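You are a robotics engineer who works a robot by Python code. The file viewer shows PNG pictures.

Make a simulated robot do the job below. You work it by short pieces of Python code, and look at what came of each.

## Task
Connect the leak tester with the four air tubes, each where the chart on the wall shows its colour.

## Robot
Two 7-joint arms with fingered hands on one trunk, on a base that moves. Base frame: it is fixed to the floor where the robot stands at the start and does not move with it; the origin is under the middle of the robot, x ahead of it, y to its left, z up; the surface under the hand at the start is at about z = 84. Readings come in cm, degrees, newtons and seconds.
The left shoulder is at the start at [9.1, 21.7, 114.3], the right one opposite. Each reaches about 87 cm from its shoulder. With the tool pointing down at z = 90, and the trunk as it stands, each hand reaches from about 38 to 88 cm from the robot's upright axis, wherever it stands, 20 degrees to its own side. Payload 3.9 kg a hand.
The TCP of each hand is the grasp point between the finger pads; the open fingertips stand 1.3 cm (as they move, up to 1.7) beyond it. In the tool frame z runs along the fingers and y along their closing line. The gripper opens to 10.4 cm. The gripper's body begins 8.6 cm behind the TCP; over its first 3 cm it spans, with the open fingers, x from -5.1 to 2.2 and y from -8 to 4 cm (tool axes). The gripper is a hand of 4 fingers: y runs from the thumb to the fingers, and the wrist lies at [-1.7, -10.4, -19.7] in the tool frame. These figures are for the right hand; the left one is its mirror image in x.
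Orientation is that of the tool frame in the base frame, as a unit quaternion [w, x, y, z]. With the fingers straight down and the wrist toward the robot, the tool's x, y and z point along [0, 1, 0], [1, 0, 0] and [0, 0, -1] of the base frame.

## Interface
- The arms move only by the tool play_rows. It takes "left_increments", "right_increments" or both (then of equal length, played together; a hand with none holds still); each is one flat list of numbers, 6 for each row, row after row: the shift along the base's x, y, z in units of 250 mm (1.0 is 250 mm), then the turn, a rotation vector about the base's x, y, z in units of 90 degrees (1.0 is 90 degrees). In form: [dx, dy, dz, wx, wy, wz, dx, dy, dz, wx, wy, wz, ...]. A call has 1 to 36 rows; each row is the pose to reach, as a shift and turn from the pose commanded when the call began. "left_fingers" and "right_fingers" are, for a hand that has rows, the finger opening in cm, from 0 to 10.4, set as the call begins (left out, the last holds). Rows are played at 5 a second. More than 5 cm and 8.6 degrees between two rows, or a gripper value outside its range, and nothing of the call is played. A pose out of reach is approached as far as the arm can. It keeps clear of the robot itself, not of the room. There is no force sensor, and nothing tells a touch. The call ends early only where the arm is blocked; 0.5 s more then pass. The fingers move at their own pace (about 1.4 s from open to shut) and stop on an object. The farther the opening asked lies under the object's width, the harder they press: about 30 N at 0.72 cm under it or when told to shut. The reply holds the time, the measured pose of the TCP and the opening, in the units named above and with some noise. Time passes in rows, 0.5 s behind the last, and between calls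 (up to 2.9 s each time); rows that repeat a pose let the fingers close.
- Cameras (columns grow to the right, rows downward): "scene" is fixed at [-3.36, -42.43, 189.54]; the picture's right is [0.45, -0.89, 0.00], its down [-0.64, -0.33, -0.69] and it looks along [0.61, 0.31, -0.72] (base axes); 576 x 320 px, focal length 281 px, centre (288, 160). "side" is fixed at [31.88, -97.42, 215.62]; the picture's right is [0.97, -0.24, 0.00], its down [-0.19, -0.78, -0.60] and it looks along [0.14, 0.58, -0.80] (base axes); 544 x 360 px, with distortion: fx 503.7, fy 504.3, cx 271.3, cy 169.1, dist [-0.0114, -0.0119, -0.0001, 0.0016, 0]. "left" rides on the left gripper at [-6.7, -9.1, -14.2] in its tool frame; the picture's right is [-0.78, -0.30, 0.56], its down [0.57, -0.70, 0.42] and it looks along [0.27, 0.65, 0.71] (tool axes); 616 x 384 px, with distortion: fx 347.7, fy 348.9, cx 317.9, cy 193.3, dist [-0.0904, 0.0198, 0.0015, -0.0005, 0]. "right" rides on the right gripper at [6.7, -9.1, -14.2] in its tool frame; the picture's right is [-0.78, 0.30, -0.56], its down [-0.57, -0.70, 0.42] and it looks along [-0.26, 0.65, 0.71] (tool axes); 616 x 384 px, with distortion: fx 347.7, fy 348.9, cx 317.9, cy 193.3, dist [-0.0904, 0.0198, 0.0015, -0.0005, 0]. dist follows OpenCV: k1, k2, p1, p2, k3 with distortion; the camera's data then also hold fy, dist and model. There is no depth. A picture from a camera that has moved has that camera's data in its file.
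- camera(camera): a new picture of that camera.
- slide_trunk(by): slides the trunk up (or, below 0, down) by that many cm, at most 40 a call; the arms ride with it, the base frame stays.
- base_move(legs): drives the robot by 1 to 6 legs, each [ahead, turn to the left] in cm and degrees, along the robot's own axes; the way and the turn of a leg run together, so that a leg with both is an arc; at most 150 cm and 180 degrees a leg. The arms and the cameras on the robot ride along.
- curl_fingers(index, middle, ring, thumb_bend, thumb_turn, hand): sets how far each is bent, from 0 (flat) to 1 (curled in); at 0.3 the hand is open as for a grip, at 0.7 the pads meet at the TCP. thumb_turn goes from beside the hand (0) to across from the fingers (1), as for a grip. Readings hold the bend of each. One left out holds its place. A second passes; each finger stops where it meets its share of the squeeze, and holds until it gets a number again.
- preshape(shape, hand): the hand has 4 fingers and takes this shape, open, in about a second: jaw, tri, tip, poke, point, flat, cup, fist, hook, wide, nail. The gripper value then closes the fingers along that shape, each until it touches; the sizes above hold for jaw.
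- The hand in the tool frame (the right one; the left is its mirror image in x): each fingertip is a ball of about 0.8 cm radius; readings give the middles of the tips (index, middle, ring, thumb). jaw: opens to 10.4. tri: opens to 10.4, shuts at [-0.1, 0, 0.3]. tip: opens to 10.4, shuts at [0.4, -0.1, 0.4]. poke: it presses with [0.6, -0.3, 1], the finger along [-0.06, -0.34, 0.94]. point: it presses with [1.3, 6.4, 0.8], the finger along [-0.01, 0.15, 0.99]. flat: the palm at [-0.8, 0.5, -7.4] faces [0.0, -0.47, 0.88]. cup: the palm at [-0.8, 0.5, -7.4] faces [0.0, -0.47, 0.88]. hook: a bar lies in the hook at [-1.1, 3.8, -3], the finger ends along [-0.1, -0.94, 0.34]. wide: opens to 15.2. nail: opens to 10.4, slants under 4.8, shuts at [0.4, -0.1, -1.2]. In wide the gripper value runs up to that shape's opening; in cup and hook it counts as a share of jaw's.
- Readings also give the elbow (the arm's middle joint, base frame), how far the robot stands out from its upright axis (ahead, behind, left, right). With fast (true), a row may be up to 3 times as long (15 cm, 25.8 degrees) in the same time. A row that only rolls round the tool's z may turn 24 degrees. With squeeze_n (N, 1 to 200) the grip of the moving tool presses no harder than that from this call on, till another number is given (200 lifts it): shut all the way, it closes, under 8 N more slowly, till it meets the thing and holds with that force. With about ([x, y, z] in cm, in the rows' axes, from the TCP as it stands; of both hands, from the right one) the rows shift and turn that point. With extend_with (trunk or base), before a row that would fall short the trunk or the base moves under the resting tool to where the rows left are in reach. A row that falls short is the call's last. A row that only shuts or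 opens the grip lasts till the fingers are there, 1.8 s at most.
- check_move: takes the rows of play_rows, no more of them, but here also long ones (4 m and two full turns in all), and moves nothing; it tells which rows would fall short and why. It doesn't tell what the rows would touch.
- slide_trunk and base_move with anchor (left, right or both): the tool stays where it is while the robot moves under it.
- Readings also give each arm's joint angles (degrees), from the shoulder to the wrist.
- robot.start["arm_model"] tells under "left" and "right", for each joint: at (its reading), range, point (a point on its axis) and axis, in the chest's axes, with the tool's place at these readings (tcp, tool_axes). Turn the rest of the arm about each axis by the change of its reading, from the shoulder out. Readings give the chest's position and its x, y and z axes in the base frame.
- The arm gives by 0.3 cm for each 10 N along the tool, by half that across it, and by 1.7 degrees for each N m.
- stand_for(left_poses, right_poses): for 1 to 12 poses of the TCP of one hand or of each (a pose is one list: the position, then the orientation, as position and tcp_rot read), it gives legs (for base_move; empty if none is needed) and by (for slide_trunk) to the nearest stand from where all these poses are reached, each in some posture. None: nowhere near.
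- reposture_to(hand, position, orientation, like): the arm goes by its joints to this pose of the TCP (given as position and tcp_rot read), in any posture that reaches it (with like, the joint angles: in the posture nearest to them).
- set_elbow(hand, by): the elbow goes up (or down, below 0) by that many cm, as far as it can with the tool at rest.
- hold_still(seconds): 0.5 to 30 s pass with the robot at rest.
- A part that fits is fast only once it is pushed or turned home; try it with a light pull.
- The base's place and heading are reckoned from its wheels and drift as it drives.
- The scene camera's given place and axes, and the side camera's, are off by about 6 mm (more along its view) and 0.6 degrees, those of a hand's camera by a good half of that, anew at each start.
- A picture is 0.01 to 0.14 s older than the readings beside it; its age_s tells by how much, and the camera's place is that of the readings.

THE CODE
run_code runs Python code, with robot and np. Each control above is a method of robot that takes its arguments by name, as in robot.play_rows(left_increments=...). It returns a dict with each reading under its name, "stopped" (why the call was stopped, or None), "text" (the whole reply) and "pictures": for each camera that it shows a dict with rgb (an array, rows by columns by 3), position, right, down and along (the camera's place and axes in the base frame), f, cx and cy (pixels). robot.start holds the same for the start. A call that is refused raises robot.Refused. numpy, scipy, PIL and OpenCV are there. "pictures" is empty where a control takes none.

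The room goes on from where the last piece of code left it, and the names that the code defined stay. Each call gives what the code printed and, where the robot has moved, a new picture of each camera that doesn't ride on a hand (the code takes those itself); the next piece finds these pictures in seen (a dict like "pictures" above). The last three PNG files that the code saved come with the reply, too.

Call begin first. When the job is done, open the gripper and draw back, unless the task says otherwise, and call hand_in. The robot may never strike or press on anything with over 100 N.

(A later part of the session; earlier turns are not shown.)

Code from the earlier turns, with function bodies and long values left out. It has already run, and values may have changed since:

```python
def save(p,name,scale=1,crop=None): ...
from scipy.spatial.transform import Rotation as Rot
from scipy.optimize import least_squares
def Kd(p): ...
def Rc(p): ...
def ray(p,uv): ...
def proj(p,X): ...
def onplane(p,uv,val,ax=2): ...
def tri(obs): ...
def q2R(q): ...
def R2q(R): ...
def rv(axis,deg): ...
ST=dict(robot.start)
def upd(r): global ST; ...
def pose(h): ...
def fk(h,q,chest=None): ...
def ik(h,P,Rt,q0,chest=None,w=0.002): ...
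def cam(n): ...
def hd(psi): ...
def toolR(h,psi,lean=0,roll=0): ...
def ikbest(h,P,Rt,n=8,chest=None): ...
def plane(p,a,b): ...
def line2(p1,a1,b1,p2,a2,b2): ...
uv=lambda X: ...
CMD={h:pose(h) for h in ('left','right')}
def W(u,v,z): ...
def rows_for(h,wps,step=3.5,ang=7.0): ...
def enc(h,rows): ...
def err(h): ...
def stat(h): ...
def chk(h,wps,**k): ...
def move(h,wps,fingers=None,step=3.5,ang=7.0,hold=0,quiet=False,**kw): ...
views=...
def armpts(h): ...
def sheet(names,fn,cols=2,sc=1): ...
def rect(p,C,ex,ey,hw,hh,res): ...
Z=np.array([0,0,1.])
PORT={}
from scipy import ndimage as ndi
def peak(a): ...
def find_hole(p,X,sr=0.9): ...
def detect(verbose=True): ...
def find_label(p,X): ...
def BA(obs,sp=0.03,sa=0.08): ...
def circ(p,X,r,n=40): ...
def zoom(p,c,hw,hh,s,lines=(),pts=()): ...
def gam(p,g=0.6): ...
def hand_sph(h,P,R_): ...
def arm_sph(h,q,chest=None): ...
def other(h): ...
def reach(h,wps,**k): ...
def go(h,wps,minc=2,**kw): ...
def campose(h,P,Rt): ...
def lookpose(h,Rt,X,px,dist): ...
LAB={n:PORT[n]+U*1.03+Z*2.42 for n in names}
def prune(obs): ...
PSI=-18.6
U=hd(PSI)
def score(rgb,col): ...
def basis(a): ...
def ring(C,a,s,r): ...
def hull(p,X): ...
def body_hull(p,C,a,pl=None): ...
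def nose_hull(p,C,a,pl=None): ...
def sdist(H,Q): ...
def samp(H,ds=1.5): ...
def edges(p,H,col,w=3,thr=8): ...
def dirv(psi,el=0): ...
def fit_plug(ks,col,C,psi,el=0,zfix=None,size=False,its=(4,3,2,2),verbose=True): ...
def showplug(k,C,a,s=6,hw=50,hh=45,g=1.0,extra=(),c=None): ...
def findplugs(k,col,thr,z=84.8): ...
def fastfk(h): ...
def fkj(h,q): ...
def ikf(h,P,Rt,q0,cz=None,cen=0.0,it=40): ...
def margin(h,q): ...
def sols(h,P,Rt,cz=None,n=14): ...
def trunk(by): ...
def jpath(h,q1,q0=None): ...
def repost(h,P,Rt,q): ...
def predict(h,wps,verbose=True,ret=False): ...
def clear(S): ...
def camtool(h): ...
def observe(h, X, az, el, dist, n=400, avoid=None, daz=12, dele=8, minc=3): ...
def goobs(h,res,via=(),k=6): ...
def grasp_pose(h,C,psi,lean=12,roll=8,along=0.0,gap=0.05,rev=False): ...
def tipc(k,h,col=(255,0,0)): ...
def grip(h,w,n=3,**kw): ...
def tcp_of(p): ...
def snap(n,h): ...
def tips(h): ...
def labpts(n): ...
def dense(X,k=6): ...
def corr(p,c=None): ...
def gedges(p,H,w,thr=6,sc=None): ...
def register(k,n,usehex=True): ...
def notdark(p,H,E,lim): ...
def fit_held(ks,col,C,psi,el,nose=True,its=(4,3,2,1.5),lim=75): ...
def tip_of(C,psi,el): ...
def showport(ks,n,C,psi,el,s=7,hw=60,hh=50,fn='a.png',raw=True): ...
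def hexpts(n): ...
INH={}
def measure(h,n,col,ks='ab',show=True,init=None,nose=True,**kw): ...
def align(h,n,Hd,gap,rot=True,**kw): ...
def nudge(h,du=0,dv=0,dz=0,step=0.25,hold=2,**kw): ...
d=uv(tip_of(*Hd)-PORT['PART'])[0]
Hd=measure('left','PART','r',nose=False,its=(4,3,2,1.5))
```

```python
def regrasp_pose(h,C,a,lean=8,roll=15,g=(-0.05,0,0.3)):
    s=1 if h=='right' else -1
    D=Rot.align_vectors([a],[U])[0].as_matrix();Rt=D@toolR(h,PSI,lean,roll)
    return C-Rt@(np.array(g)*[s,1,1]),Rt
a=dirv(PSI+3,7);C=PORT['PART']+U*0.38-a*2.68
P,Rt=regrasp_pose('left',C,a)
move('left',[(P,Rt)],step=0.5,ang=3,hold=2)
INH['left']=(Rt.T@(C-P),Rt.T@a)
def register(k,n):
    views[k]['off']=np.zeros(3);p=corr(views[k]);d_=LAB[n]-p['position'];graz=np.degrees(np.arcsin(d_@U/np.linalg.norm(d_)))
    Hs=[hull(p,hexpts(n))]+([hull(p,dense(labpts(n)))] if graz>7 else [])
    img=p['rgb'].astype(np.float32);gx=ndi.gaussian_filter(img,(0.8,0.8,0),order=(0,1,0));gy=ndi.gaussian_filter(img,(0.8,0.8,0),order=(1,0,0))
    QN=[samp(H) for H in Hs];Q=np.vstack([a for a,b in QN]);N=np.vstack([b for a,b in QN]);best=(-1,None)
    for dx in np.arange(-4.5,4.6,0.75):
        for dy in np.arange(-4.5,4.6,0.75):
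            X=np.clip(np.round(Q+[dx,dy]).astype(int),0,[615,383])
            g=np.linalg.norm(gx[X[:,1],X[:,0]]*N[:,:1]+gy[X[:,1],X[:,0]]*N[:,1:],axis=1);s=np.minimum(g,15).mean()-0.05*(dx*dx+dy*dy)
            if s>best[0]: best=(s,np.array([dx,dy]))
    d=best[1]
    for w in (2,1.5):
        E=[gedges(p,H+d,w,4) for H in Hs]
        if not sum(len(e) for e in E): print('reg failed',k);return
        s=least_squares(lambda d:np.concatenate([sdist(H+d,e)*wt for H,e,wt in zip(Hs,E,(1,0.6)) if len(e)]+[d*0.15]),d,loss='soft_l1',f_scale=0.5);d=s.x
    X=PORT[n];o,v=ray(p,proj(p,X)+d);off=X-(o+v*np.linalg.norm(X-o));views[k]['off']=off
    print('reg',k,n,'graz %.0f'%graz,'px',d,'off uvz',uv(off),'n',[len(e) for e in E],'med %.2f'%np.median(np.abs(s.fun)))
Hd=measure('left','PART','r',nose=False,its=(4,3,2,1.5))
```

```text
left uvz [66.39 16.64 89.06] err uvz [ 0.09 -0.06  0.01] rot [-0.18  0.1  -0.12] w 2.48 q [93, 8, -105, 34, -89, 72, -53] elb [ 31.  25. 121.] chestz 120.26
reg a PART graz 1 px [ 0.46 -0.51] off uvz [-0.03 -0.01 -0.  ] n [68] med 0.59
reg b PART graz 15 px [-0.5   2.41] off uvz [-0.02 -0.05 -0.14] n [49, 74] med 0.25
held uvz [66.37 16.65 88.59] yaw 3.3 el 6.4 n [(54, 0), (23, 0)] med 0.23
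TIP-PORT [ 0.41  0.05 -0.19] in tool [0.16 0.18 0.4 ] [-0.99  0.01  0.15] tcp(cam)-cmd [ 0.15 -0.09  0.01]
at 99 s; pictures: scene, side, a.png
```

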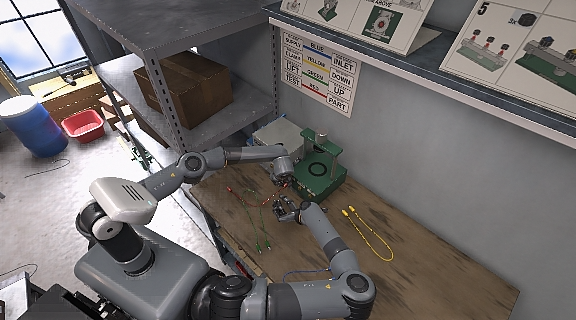

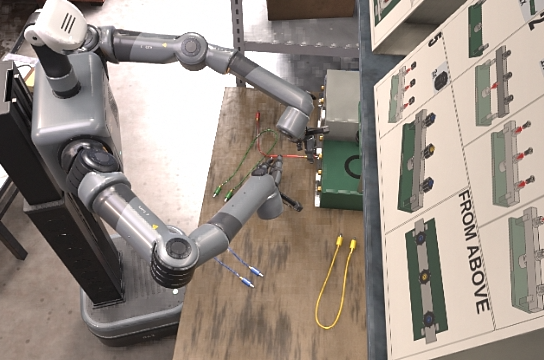

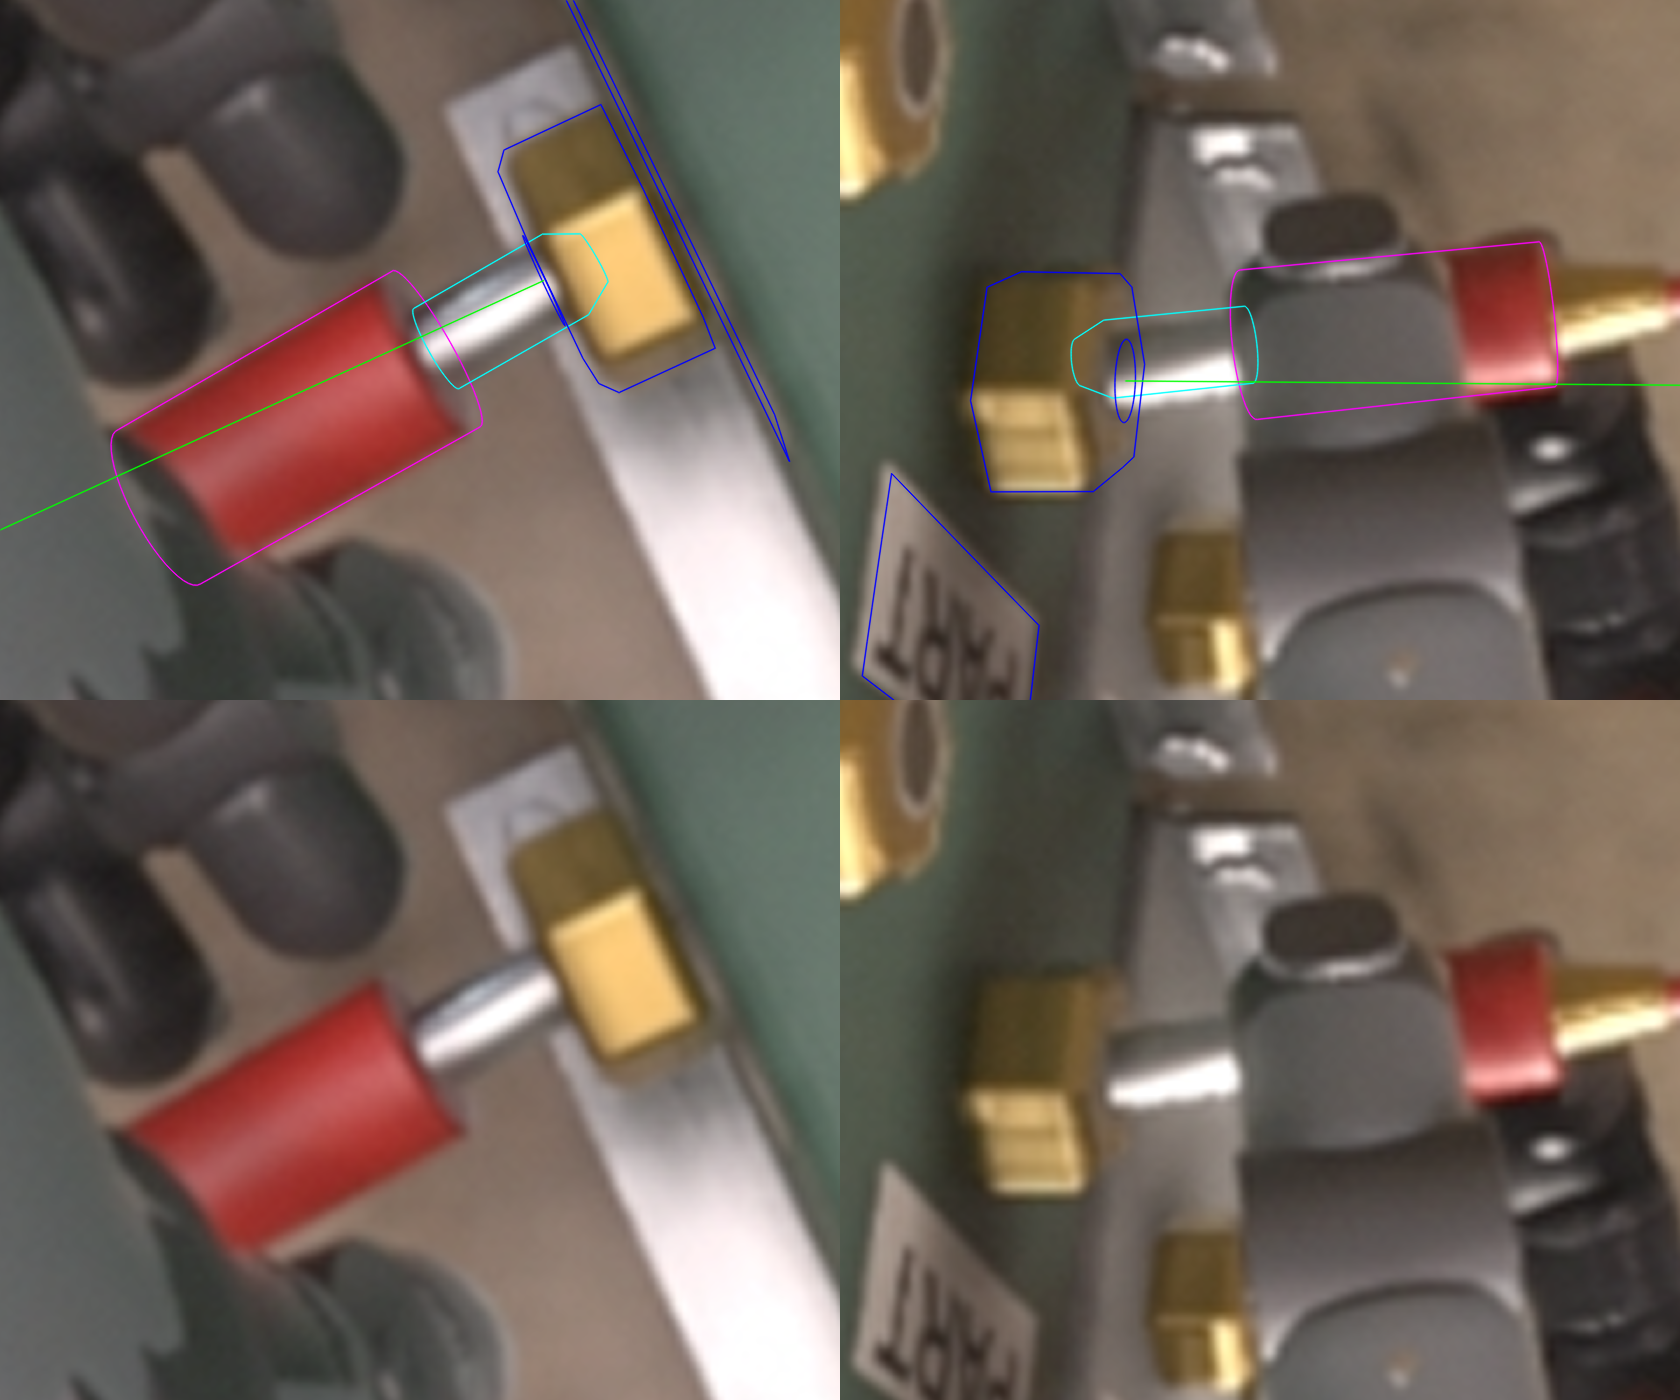

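```python
nudge('left',-0.12,0.08,-0.12)
grip('left',0,6,squeeze_n=25)
INH['left']=(np.array([0.04,0,0.3]),INH['left'][1])
Hd=measure('left','PART','r',nose=False,its=(3,2,1.5))
```

```text
left uvz [66.23 16.74 88.8 ] err uvz [ 0.05 -0.04 -0.13] rot [-0.18  0.1  -0.12] w 2.48 q [93, 9, -105, 35, -89, 72, -53] elb [ 31.  26. 121.] chestz 120.26
left uvz [66.23 16.7  88.79] err uvz [ 0.05 -0.08 -0.14] rot [-0.09  0.23 -0.13] w 0.67 q [93, 8, -105, 35, -89, 72, -53] elb [ 31.  26. 121.] chestz 120.26
[[-0.84, 1.13, 0.45], [1.03, 0.97, 0.37], [3.0, -0.51, -6.36], [0.14, -1.29, 0.3]] [0.68, 0.68, 1.0, 0.66, 1.0]
reg a PART graz 2 px [-3.4  -0.82] off uvz [ 0.14 -0.11 -0.03] n [60] med 0.41
reg b PART graz 15 px [-0.51  2.3 ] off uvz [-0.02 -0.04 -0.14] n [50, 73] med 0.30
held uvz [66.3  16.59 88.76] yaw 2.9 el 6.4 n [(14, 0), (31, 0)] med 0.24
TIP-PORT [ 0.34 -0.03 -0.03] in tool [ 0.06 -0.    0.24] [-0.99  0.    0.15] tcp(cam)-cmd [-0.03 -0.01  0.1 ]
at 102 s; pictures: scene, side, a.png
```

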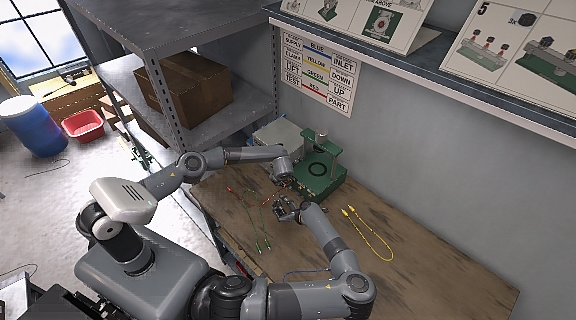

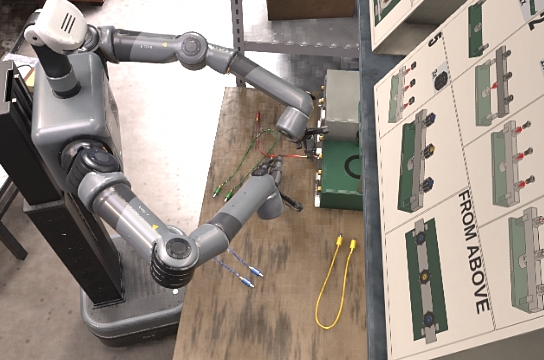

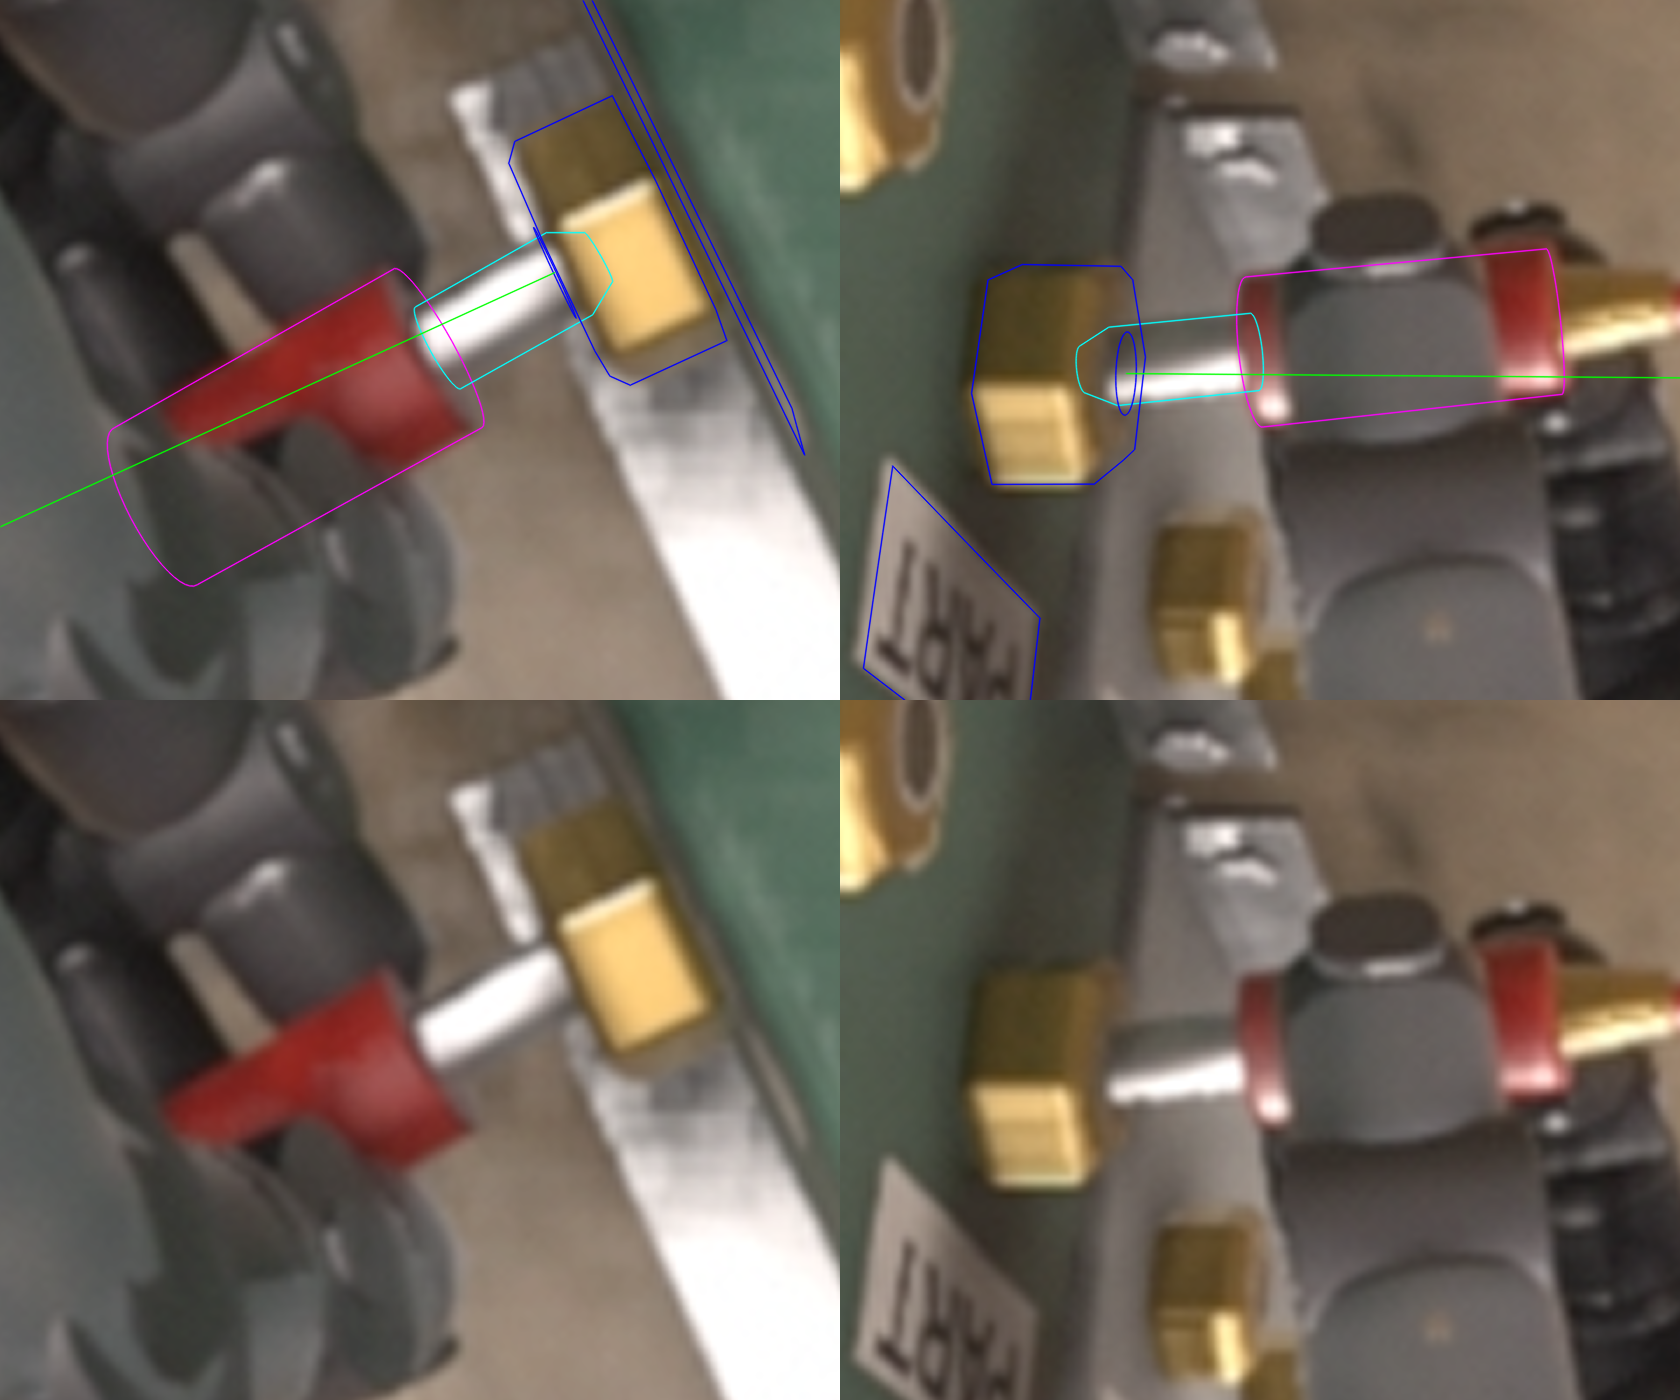

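```python
align('left','PART',Hd,-0.35)
nudge('left',0.45)
Hd=measure('left','PART','r',nose=False,its=(3,2,1.5));print(ST['left_fingertips'])
```

```text
left uvz [66.19 16.93 89.16] err uvz [-0.01 -0.01 -0.09] rot [0.18 0.02 0.21] w 0.64 q [92, 3, -103, 23, -86, 77, -65] elb [ 31.  23. 119.] chestz 120.26
left uvz [66.61 17.03 89.2 ] err uvz [-0.04  0.1  -0.05] rot [0.04 0.1  0.17] w 0.64 q [91, 0, -103, 17, -86, 77, -68] elb [ 30.  22. 119.] chestz 120.26
reg a PART graz -6 px [ 0.2  -1.43] off uvz [-0.05 -0.06 -0.01] n [43] med 0.18
reg b PART graz 15 px [-1.15  1.44] off uvz [-0.06 -0.02 -0.09] n [51, 76] med 0.28
held uvz [66.6  16.77 89.05] yaw -1.0 el 1.0 n [(13, 0), (30, 0)] med 0.17
TIP-PORT [ 0.67 -0.04  0.02] in tool [ 0.06 -0.04  0.17] [-0.99 -0.02  0.14] tcp(cam)-cmd [ 0.03 -0.03 -0.02]
[[-0.84, 1.13, 0.45], [1.14, 1.0, 0.39], [3.0, -0.36, -6.45], [0.1, -1.29, 0.22]]
at 104 s; pictures: scene, side, a.png
```

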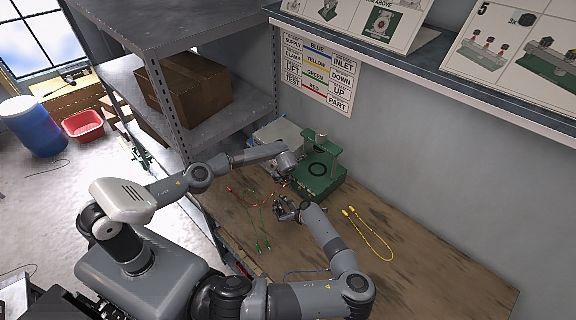

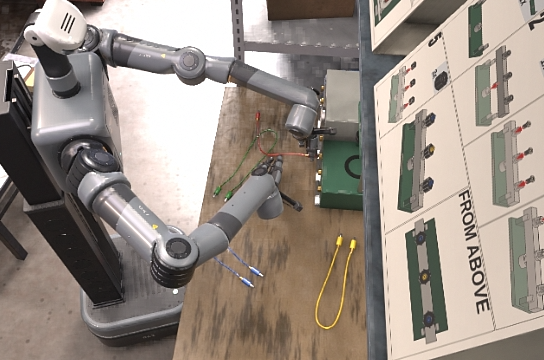

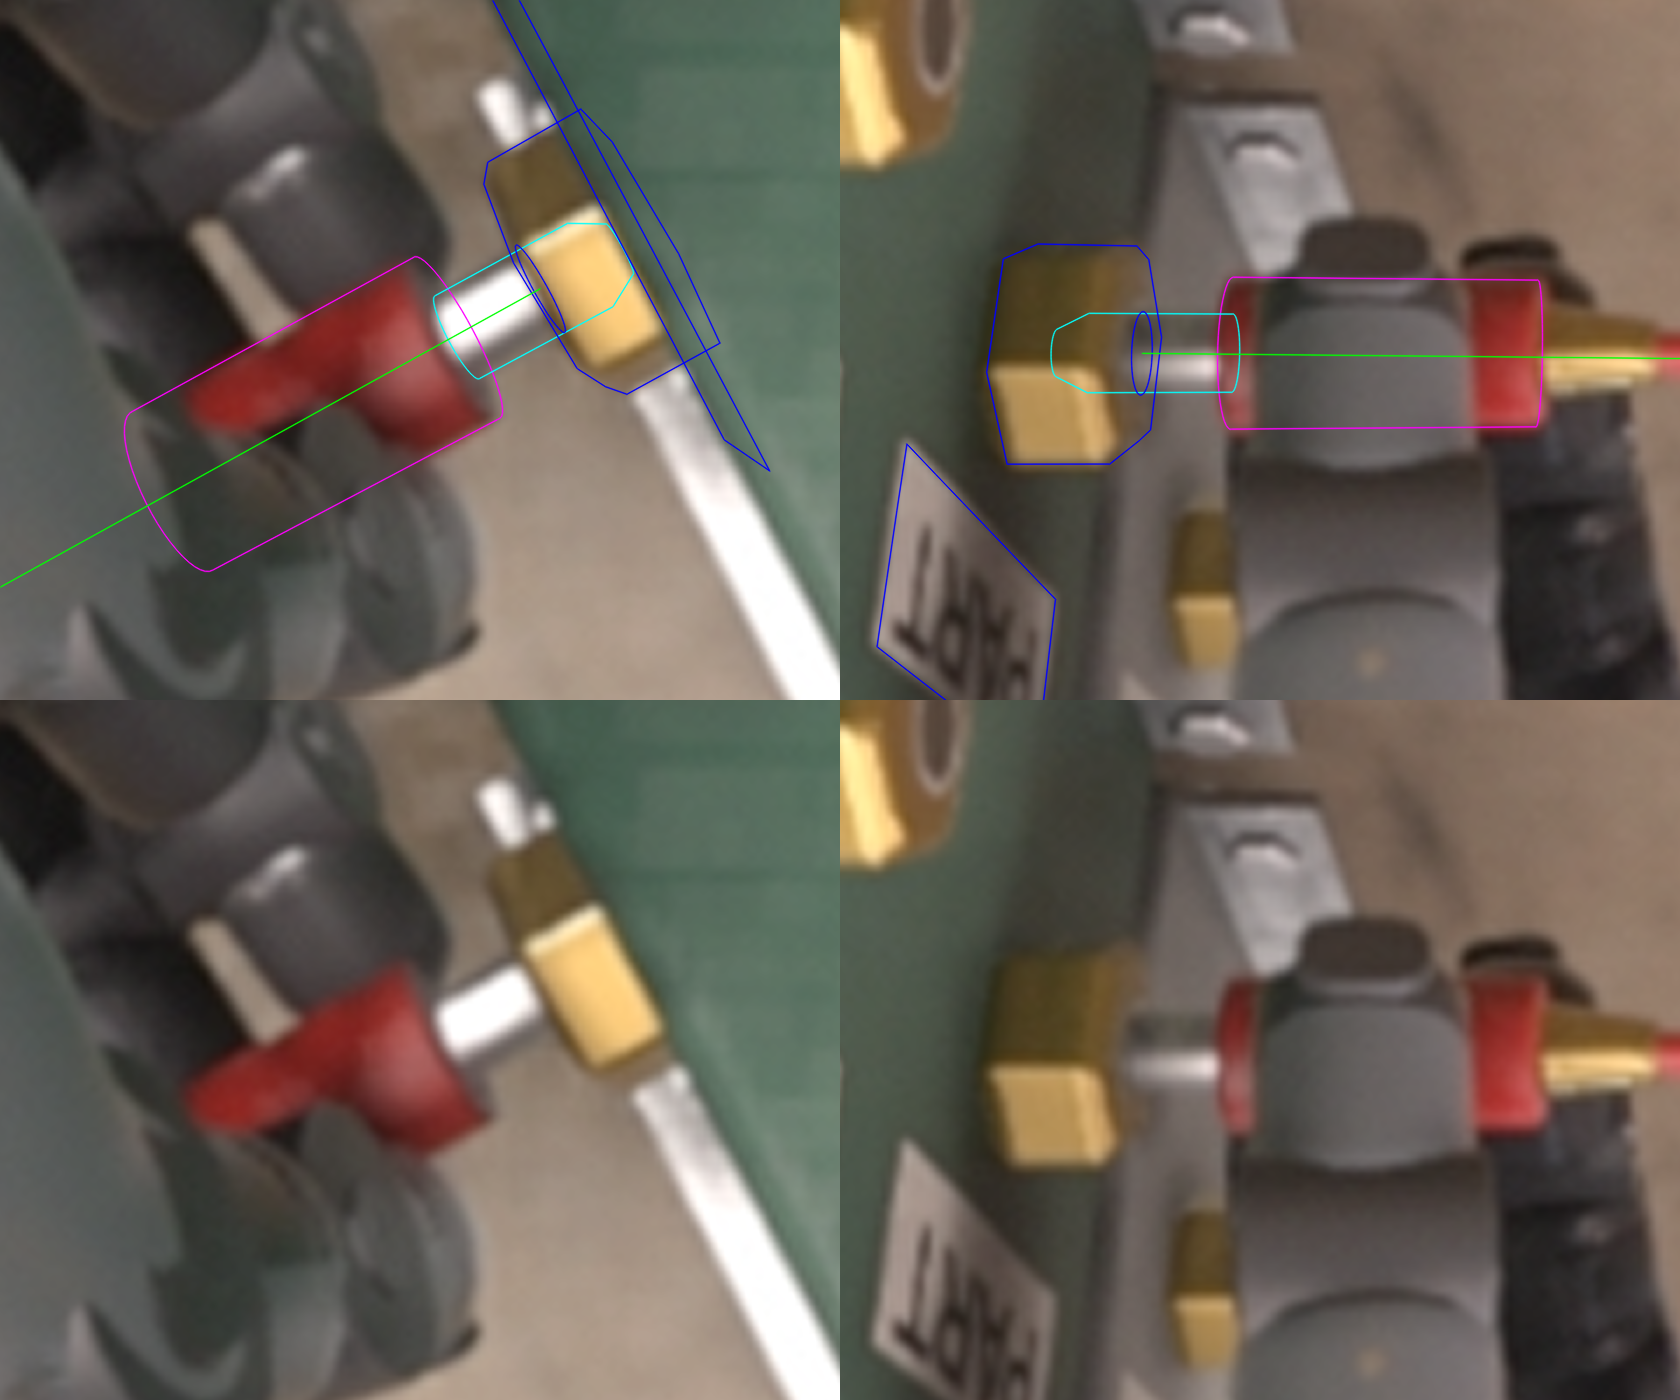

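```python
grip('left',2.5,3)
nudge('left',-0.5,0,2.5,step=1)
C0={h:CMD[h] for h in CMD}
r=upd(robot.slide_trunk(by=-7,anchor='both'));print(r['text'])
for h in CMD: CMD[h]=pose(h);print(h,CMD[h][0]-C0[h][0])
a=U;C=PORT['PART']+U*0.67-a*2.68
P,Rt=regrasp_pose('left',C,a,lean=13,roll=20,g=(0.0,0,0.2))
predict('left',[(P+Z*2,Rt),(P,Rt),(P+U*1.5,Rt)])
move('left',[(P+Z*2,Rt),(P,Rt)],step=0.7,ang=3,hold=2)
INH['left']=(Rt.T@(C-P),Rt.T@a)
Hd=measure('left','PART','r',nose=False,its=(4,3,2,1.5))
```

```text
left uvz [66.67 17.02 89.13] err uvz [ 0.02  0.09 -0.12] rot [0.18 0.02 0.21] w 2.37 q [91, 1, -103, 17, -86, 77, -68] elb [ 30.  22. 119.] chestz 120.26
[[-0.94, 2.03, 0.44], [1.09, 2.01, 0.44], [2.98, -0.65, -5.37], [-0.02, -2.19, 0.34]] [0.6, 0.6, 0.95, 0.61, 1.0]
left uvz [66.2  16.89 91.8 ] err uvz [ 0.05 -0.05  0.05] rot [0.18 0.02 0.21] w 2.34 q [94, 6, -103, 27, -86, 78, -64] elb [ 31.  25. 121.] chestz 120.26
time_s: 108.8
left_position: [68.14, -5.1, 91.83]
left_tcp_rot: [0.053, 0.149, 0.978, -0.139]
left_gripper_width: 2.34
left_shape: tri
left_bend: [0.6, 0.6, 0.95, 0.61, 1.0]
left_fingertips: [[-0.94, 2.03, 0.44], [1.09, 2.01, 0.44], [2.98, -0.65, -5.37], [-0.02, -2.19, 0.34]]
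left_joint angles: [101.5, 10.8, -101.6, 31.6, -83.0, 83.5, -65.0]
left_elbow: [36.9, 13.98, 118.26]
right_position: [55.97, -8.29, 94.18]
right_tcp_rot: [0.73, -0.579, 0.363, 0.0]
right_gripper_width: 1.58
right_shape: tri
right_bend: [0.64, 0.64, 0.95, 0.64, 1.0]
right_fingertips: [[0.74, 1.5, 0.38], [-1.14, 1.4, 0.43], [-3.0, -0.72, -5.38], [0.01, -1.7, 0.32]]
right_joint angles: [61.0, 81.1, -68.9, 115.7, 146.2, -32.4, 147.6]
right_elbow: [22.39, -47.66, 115.18]
trunk travel left (down, up): [-58.3, 35.7]
robot x, y, heading: [0.03, 0.18, 0.3]
stands out: [72.0, 23.5, 29.2, 54.8]
chest position: [0.07, 0.06, 112.83]
chest axes: [[1.0, 0.0, -0.0002], [0.0, 1.0, 0.0], [0.0002, 0.0, 1.0]]
left [ 0.05 -0.05  0.08]
right [-0.06  0.04  0.18]
left clear (-0.2, 'tester', [68.0, 22.0, 91.0]) other arm 5.6 ikerr 0.01 q [  98.   11. -100.   30.  -83.   77.  -64.]
left uvz [66.45 16.86 89.11] err uvz [-0.1   0.03 -0.15] rot [-0.23  0.2  -0.09] w 2.34 q [99, 15, -101, 39, -83, 76, -59] elb [ 30.  28. 118.] chestz 112.83
reg a PART graz -1 px [-1.78 -0.15] off uvz [ 0.08 -0.05 -0.01] n [55] med 0.46
reg b PART graz 15 px [-0.31  2.6 ] off uvz [-0.01 -0.05 -0.15] n [58, 63] med 0.26
held uvz [66.68 16.74 88.95] yaw 0.4 el 2.5 n [(53, 0), (29, 0)] med 0.25
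TIP-PORT [ 0.75 -0.   -0.01] in tool [-0.11 -0.03  0.21] [-0.98 -0.01  0.18] tcp(cam)-cmd [-0.1   0.05 -0.14]
at 111 s; pictures: scene, side, a.png
```

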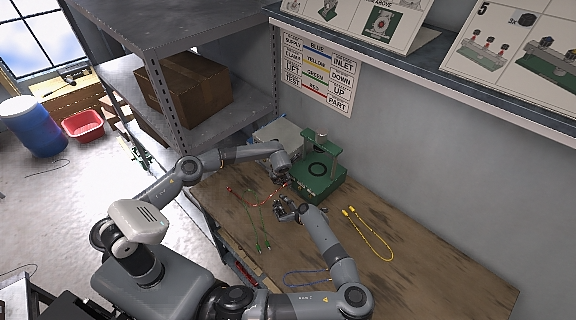

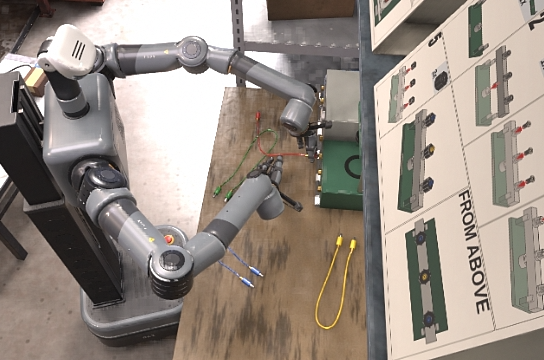

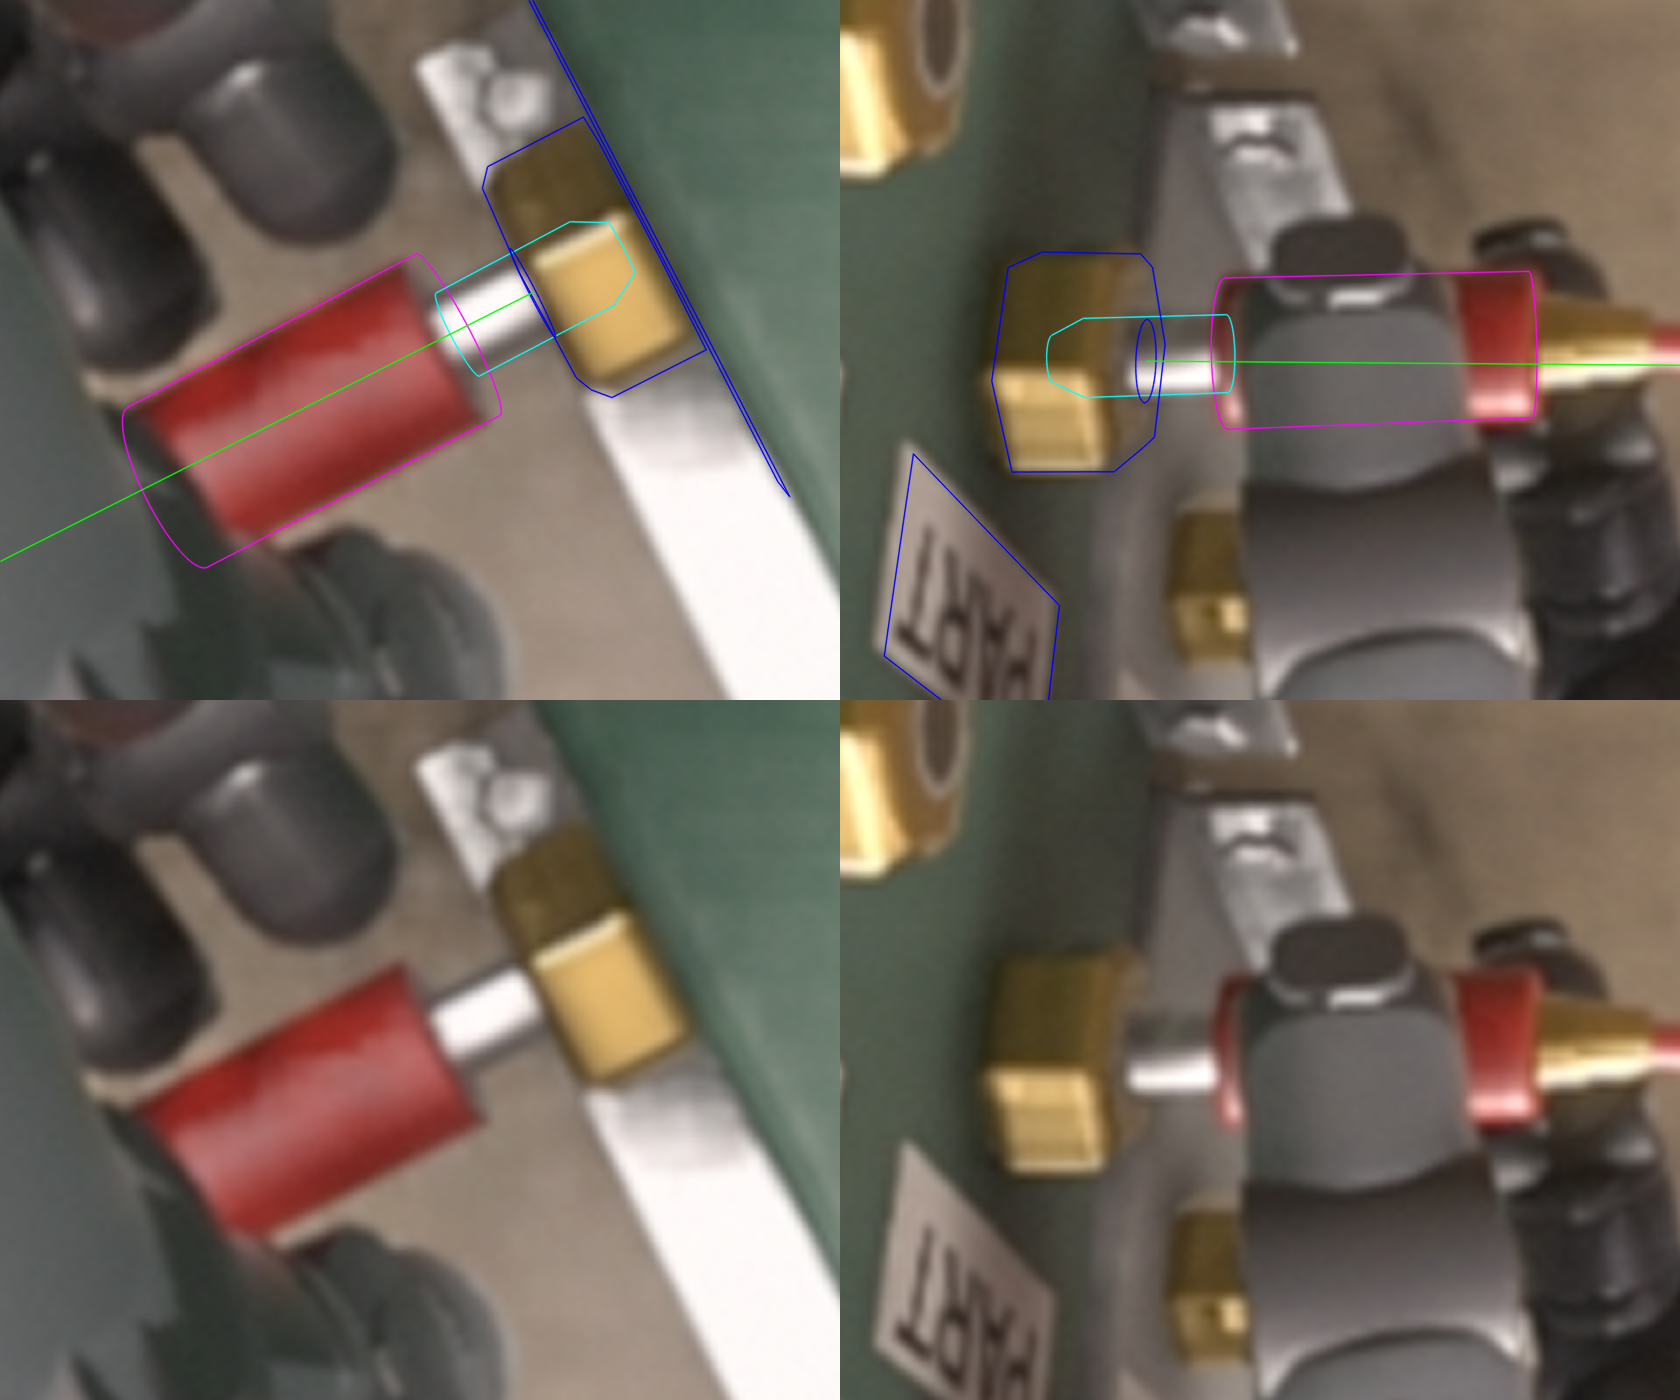

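```python
grip('left',0,6,squeeze_n=30)
for i in range(3):
    nudge('left',0.3,0,0.03 if i==0 else 0)
    Hd=measure('left','PART','r',nose=False,its=(3,2,1.5));print(ST['left_fingertips'])
```

```text
left uvz [66.49 16.85 89.11] err uvz [-0.07  0.02 -0.15] rot [-0.11  0.22 -0.08] w 0.57 q [99, 15, -101, 39, -83, 76, -59] elb [ 30.  28. 118.] chestz 112.83
[[-0.82, 1.27, 0.43], [1.14, 1.21, 0.28], [2.97, -0.58, -6.22], [0.13, -1.16, 0.15]] [0.67, 0.68, 1.0, 0.67, 1.0]
left uvz [66.74 16.87 89.06] err uvz [-0.12  0.04 -0.23] rot [-0.23  0.29 -0.22] w 0.57 q [98, 15, -100, 38, -83, 76, -60] elb [ 30.  28. 118.] chestz 112.87
reg a PART graz -1 px [-1.23 -0.24] off uvz [ 0.05 -0.04 -0.01] n [55] med 0.37
reg b PART graz 15 px [-0.26  2.42] off uvz [-0.01 -0.05 -0.14] n [57, 63] med 0.27
held uvz [66.67 16.83 89.01] yaw -0.2 el -0.4 n [(13, 0), (34, 0)] med 0.22
TIP-PORT [ 0.74  0.07 -0.08] in tool [0.   0.06 0.2 ] [-0.97 -0.    0.23] tcp(cam)-cmd [-0.28  0.06 -0.07]
[[-0.82, 1.27, 0.43], [1.14, 1.21, 0.28], [2.96, -0.47, -6.39], [0.13, -1.16, 0.15]]
left uvz [66.81 16.88 89.24] err uvz [-0.35  0.06 -0.05] rot [-0.02  0.35 -0.09] w 0.57 q [98, 14, -100, 36, -83, 76, -61] elb [ 30.  27. 118.] chestz 112.87
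reg a PART graz -2 px [-1.25 -0.4 ] off uvz [ 0.05 -0.05 -0.01] n [54] med 0.25
reg b PART graz 15 px [-0.12  2.4 ] off uvz [-0.   -0.05 -0.14] n [59, 59] med 0.29
held uvz [66.82 16.84 89.  ] yaw -0.8 el -0.1 n [(14, 0), (37, 0)] med 0.31
TIP-PORT [ 0.89  0.04 -0.09] in tool [0.03 0.07 0.17] [-0.97 -0.02  0.22] tcp(cam)-cmd [-0.39  0.05 -0.09]
[[-0.82, 1.27, 0.43], [1.14, 1.21, 0.28], [2.97, -0.4, -6.35], [0.13, -1.16, 0.15]]
left uvz [67.   16.86 89.18] err uvz [-0.45  0.04 -0.11] rot [-0.19  0.57 -0.03] w 0.57 q [98, 13, -100, 35, -83, 77, -62] elb [ 31.  27. 117.] chestz 112.9
reg a PART graz -3 px [ 0.4  -1.15] off uvz [-0.05 -0.04 -0.  ] n [57] med 0.34
reg b PART graz 16 px [0.86 1.42] off uvz [ 0.05 -0.04 -0.08] n [46, 77] med 0.31
held uvz [66.94 16.83 89.01] yaw -1.0 el -0.2 n [(12, 0), (34, 0)] med 0.23
TIP-PORT [ 1.    0.03 -0.08] in tool [0.05 0.07 0.17] [-0.97 -0.02  0.23] tcp(cam)-cmd [-0.46  0.05 -0.09]
[[-0.82, 1.27, 0.43], [1.14, 1.21, 0.28], [2.97, -0.4, -6.35], [0.13, -1.16, 0.15]]
at 115 s; pictures: scene, side, a.png
```

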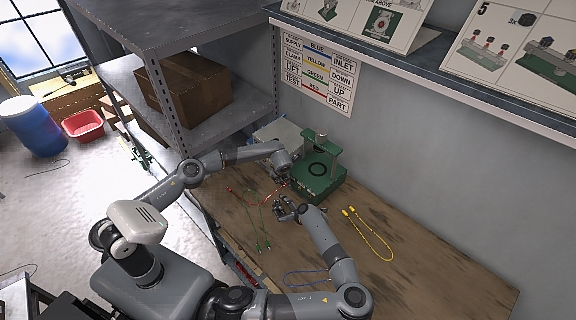

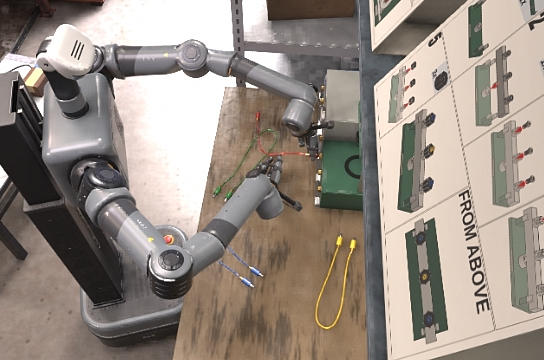

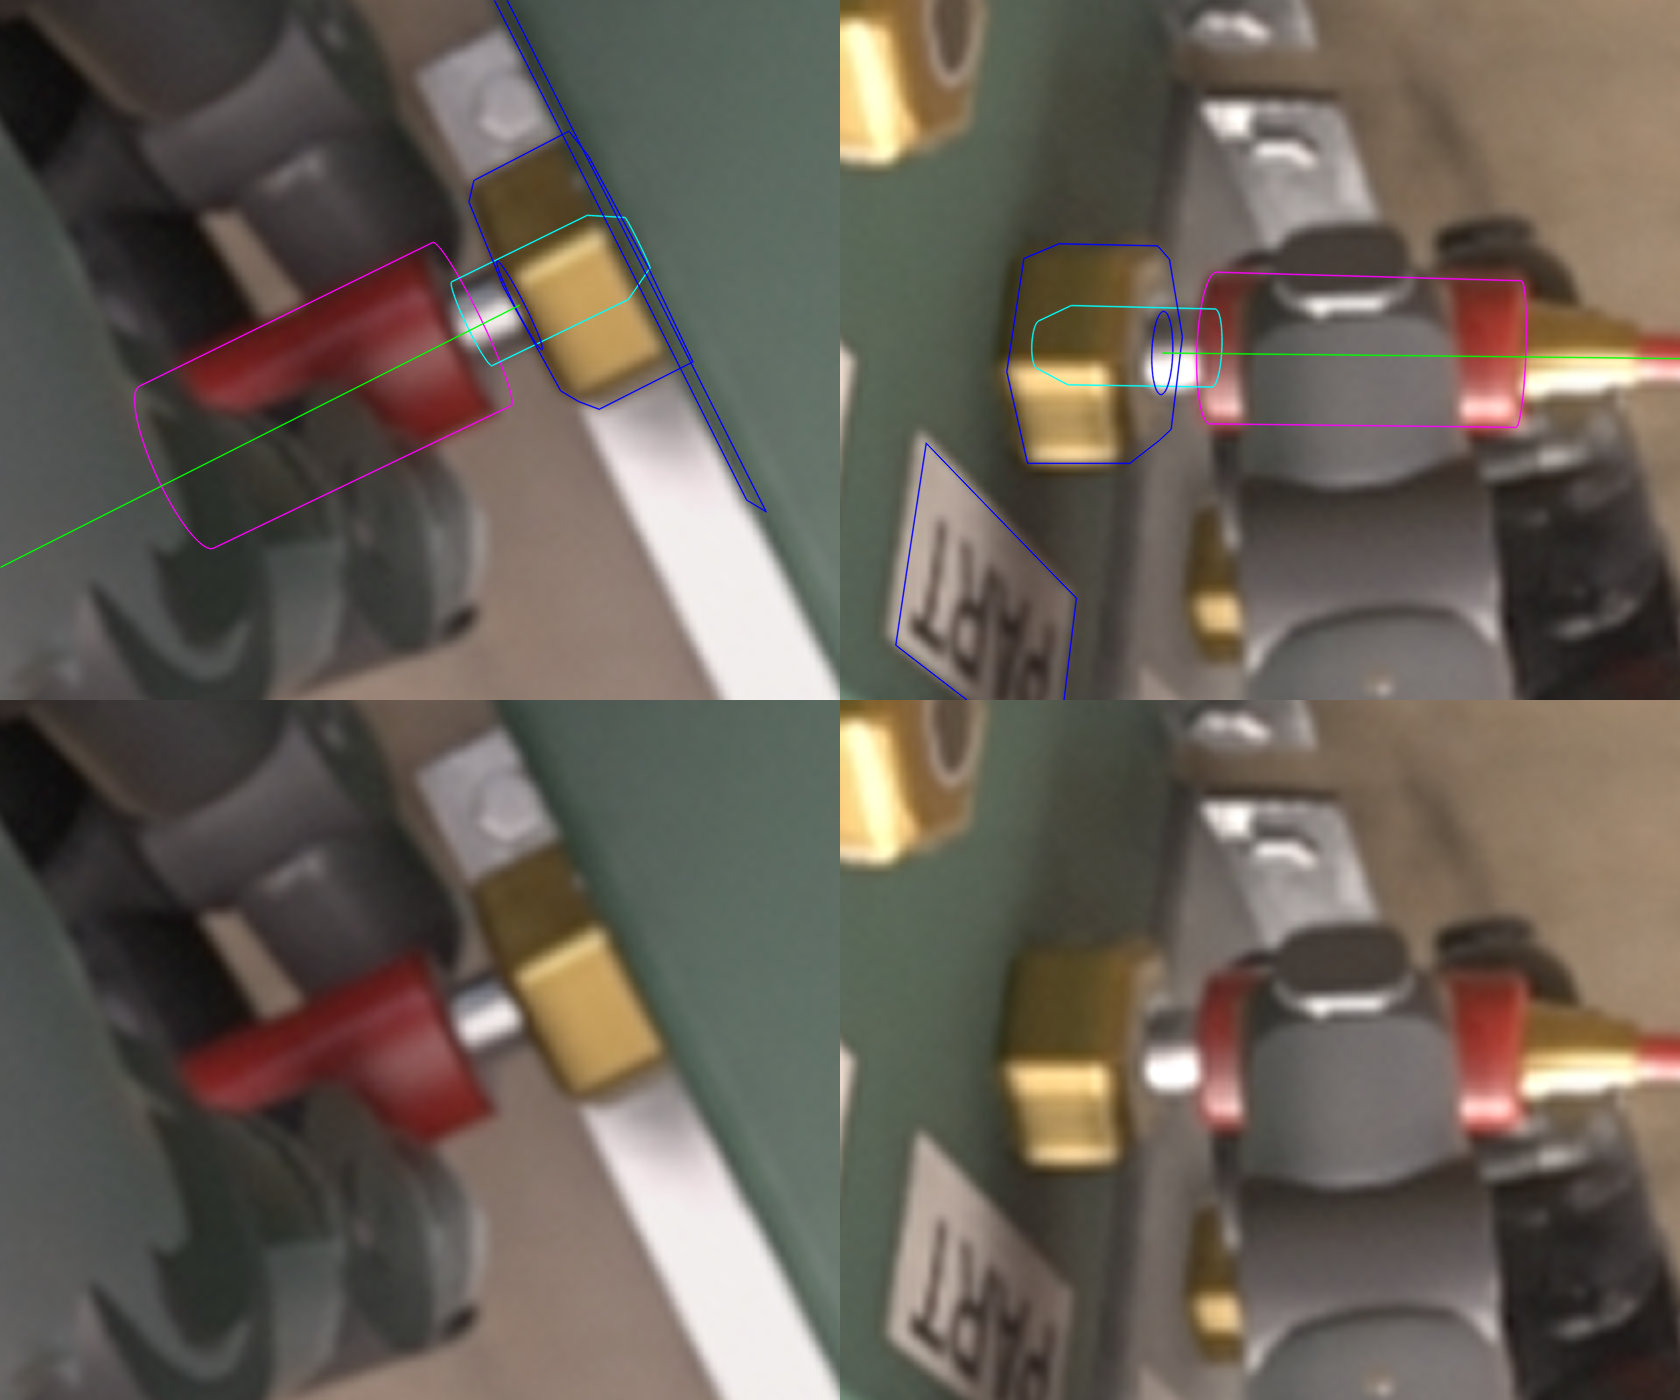

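```python
for i in range(2):
    nudge('left',0.25,-0.02,0.02)
    Hd=measure('left','PART','r',nose=False,its=(3,2,1.5));print(ST['left_fingertips'])
    if uv(tip_of(*Hd)-PORT['PART'])[0]>1.35: break
```

```text
left uvz [67.24 16.9  89.06] err uvz [-0.46  0.1  -0.25] rot [-0.17  0.46 -0.01] w 0.6 q [98, 12, -100, 33, -83, 77, -62] elb [ 30.  27. 116.] chestz 112.9
reg a PART graz -4 px [-2.27  0.84] off uvz [ 0.13 -0.01 -0.02] n [43] med 0.50
reg b PART graz 16 px [1.15 1.56] off uvz [ 0.06 -0.05 -0.09] n [61, 63] med 0.30
held uvz [67.31 16.67 89.09] yaw 1.4 el -3.2 n [(31, 0), (28, 0)] med 0.28
TIP-PORT [ 1.37 -0.02 -0.14] in tool [0.16 0.02 0.09] [-0.96  0.04  0.26] tcp(cam)-cmd [-0.38 -0.1  -0.08]
[[-0.82, 1.27, 0.43], [1.14, 1.21, 0.28], [2.97, -0.4, -6.35], [0.09, -1.15, 0.27]]
at 116 s; pictures: scene, side, a.png
```

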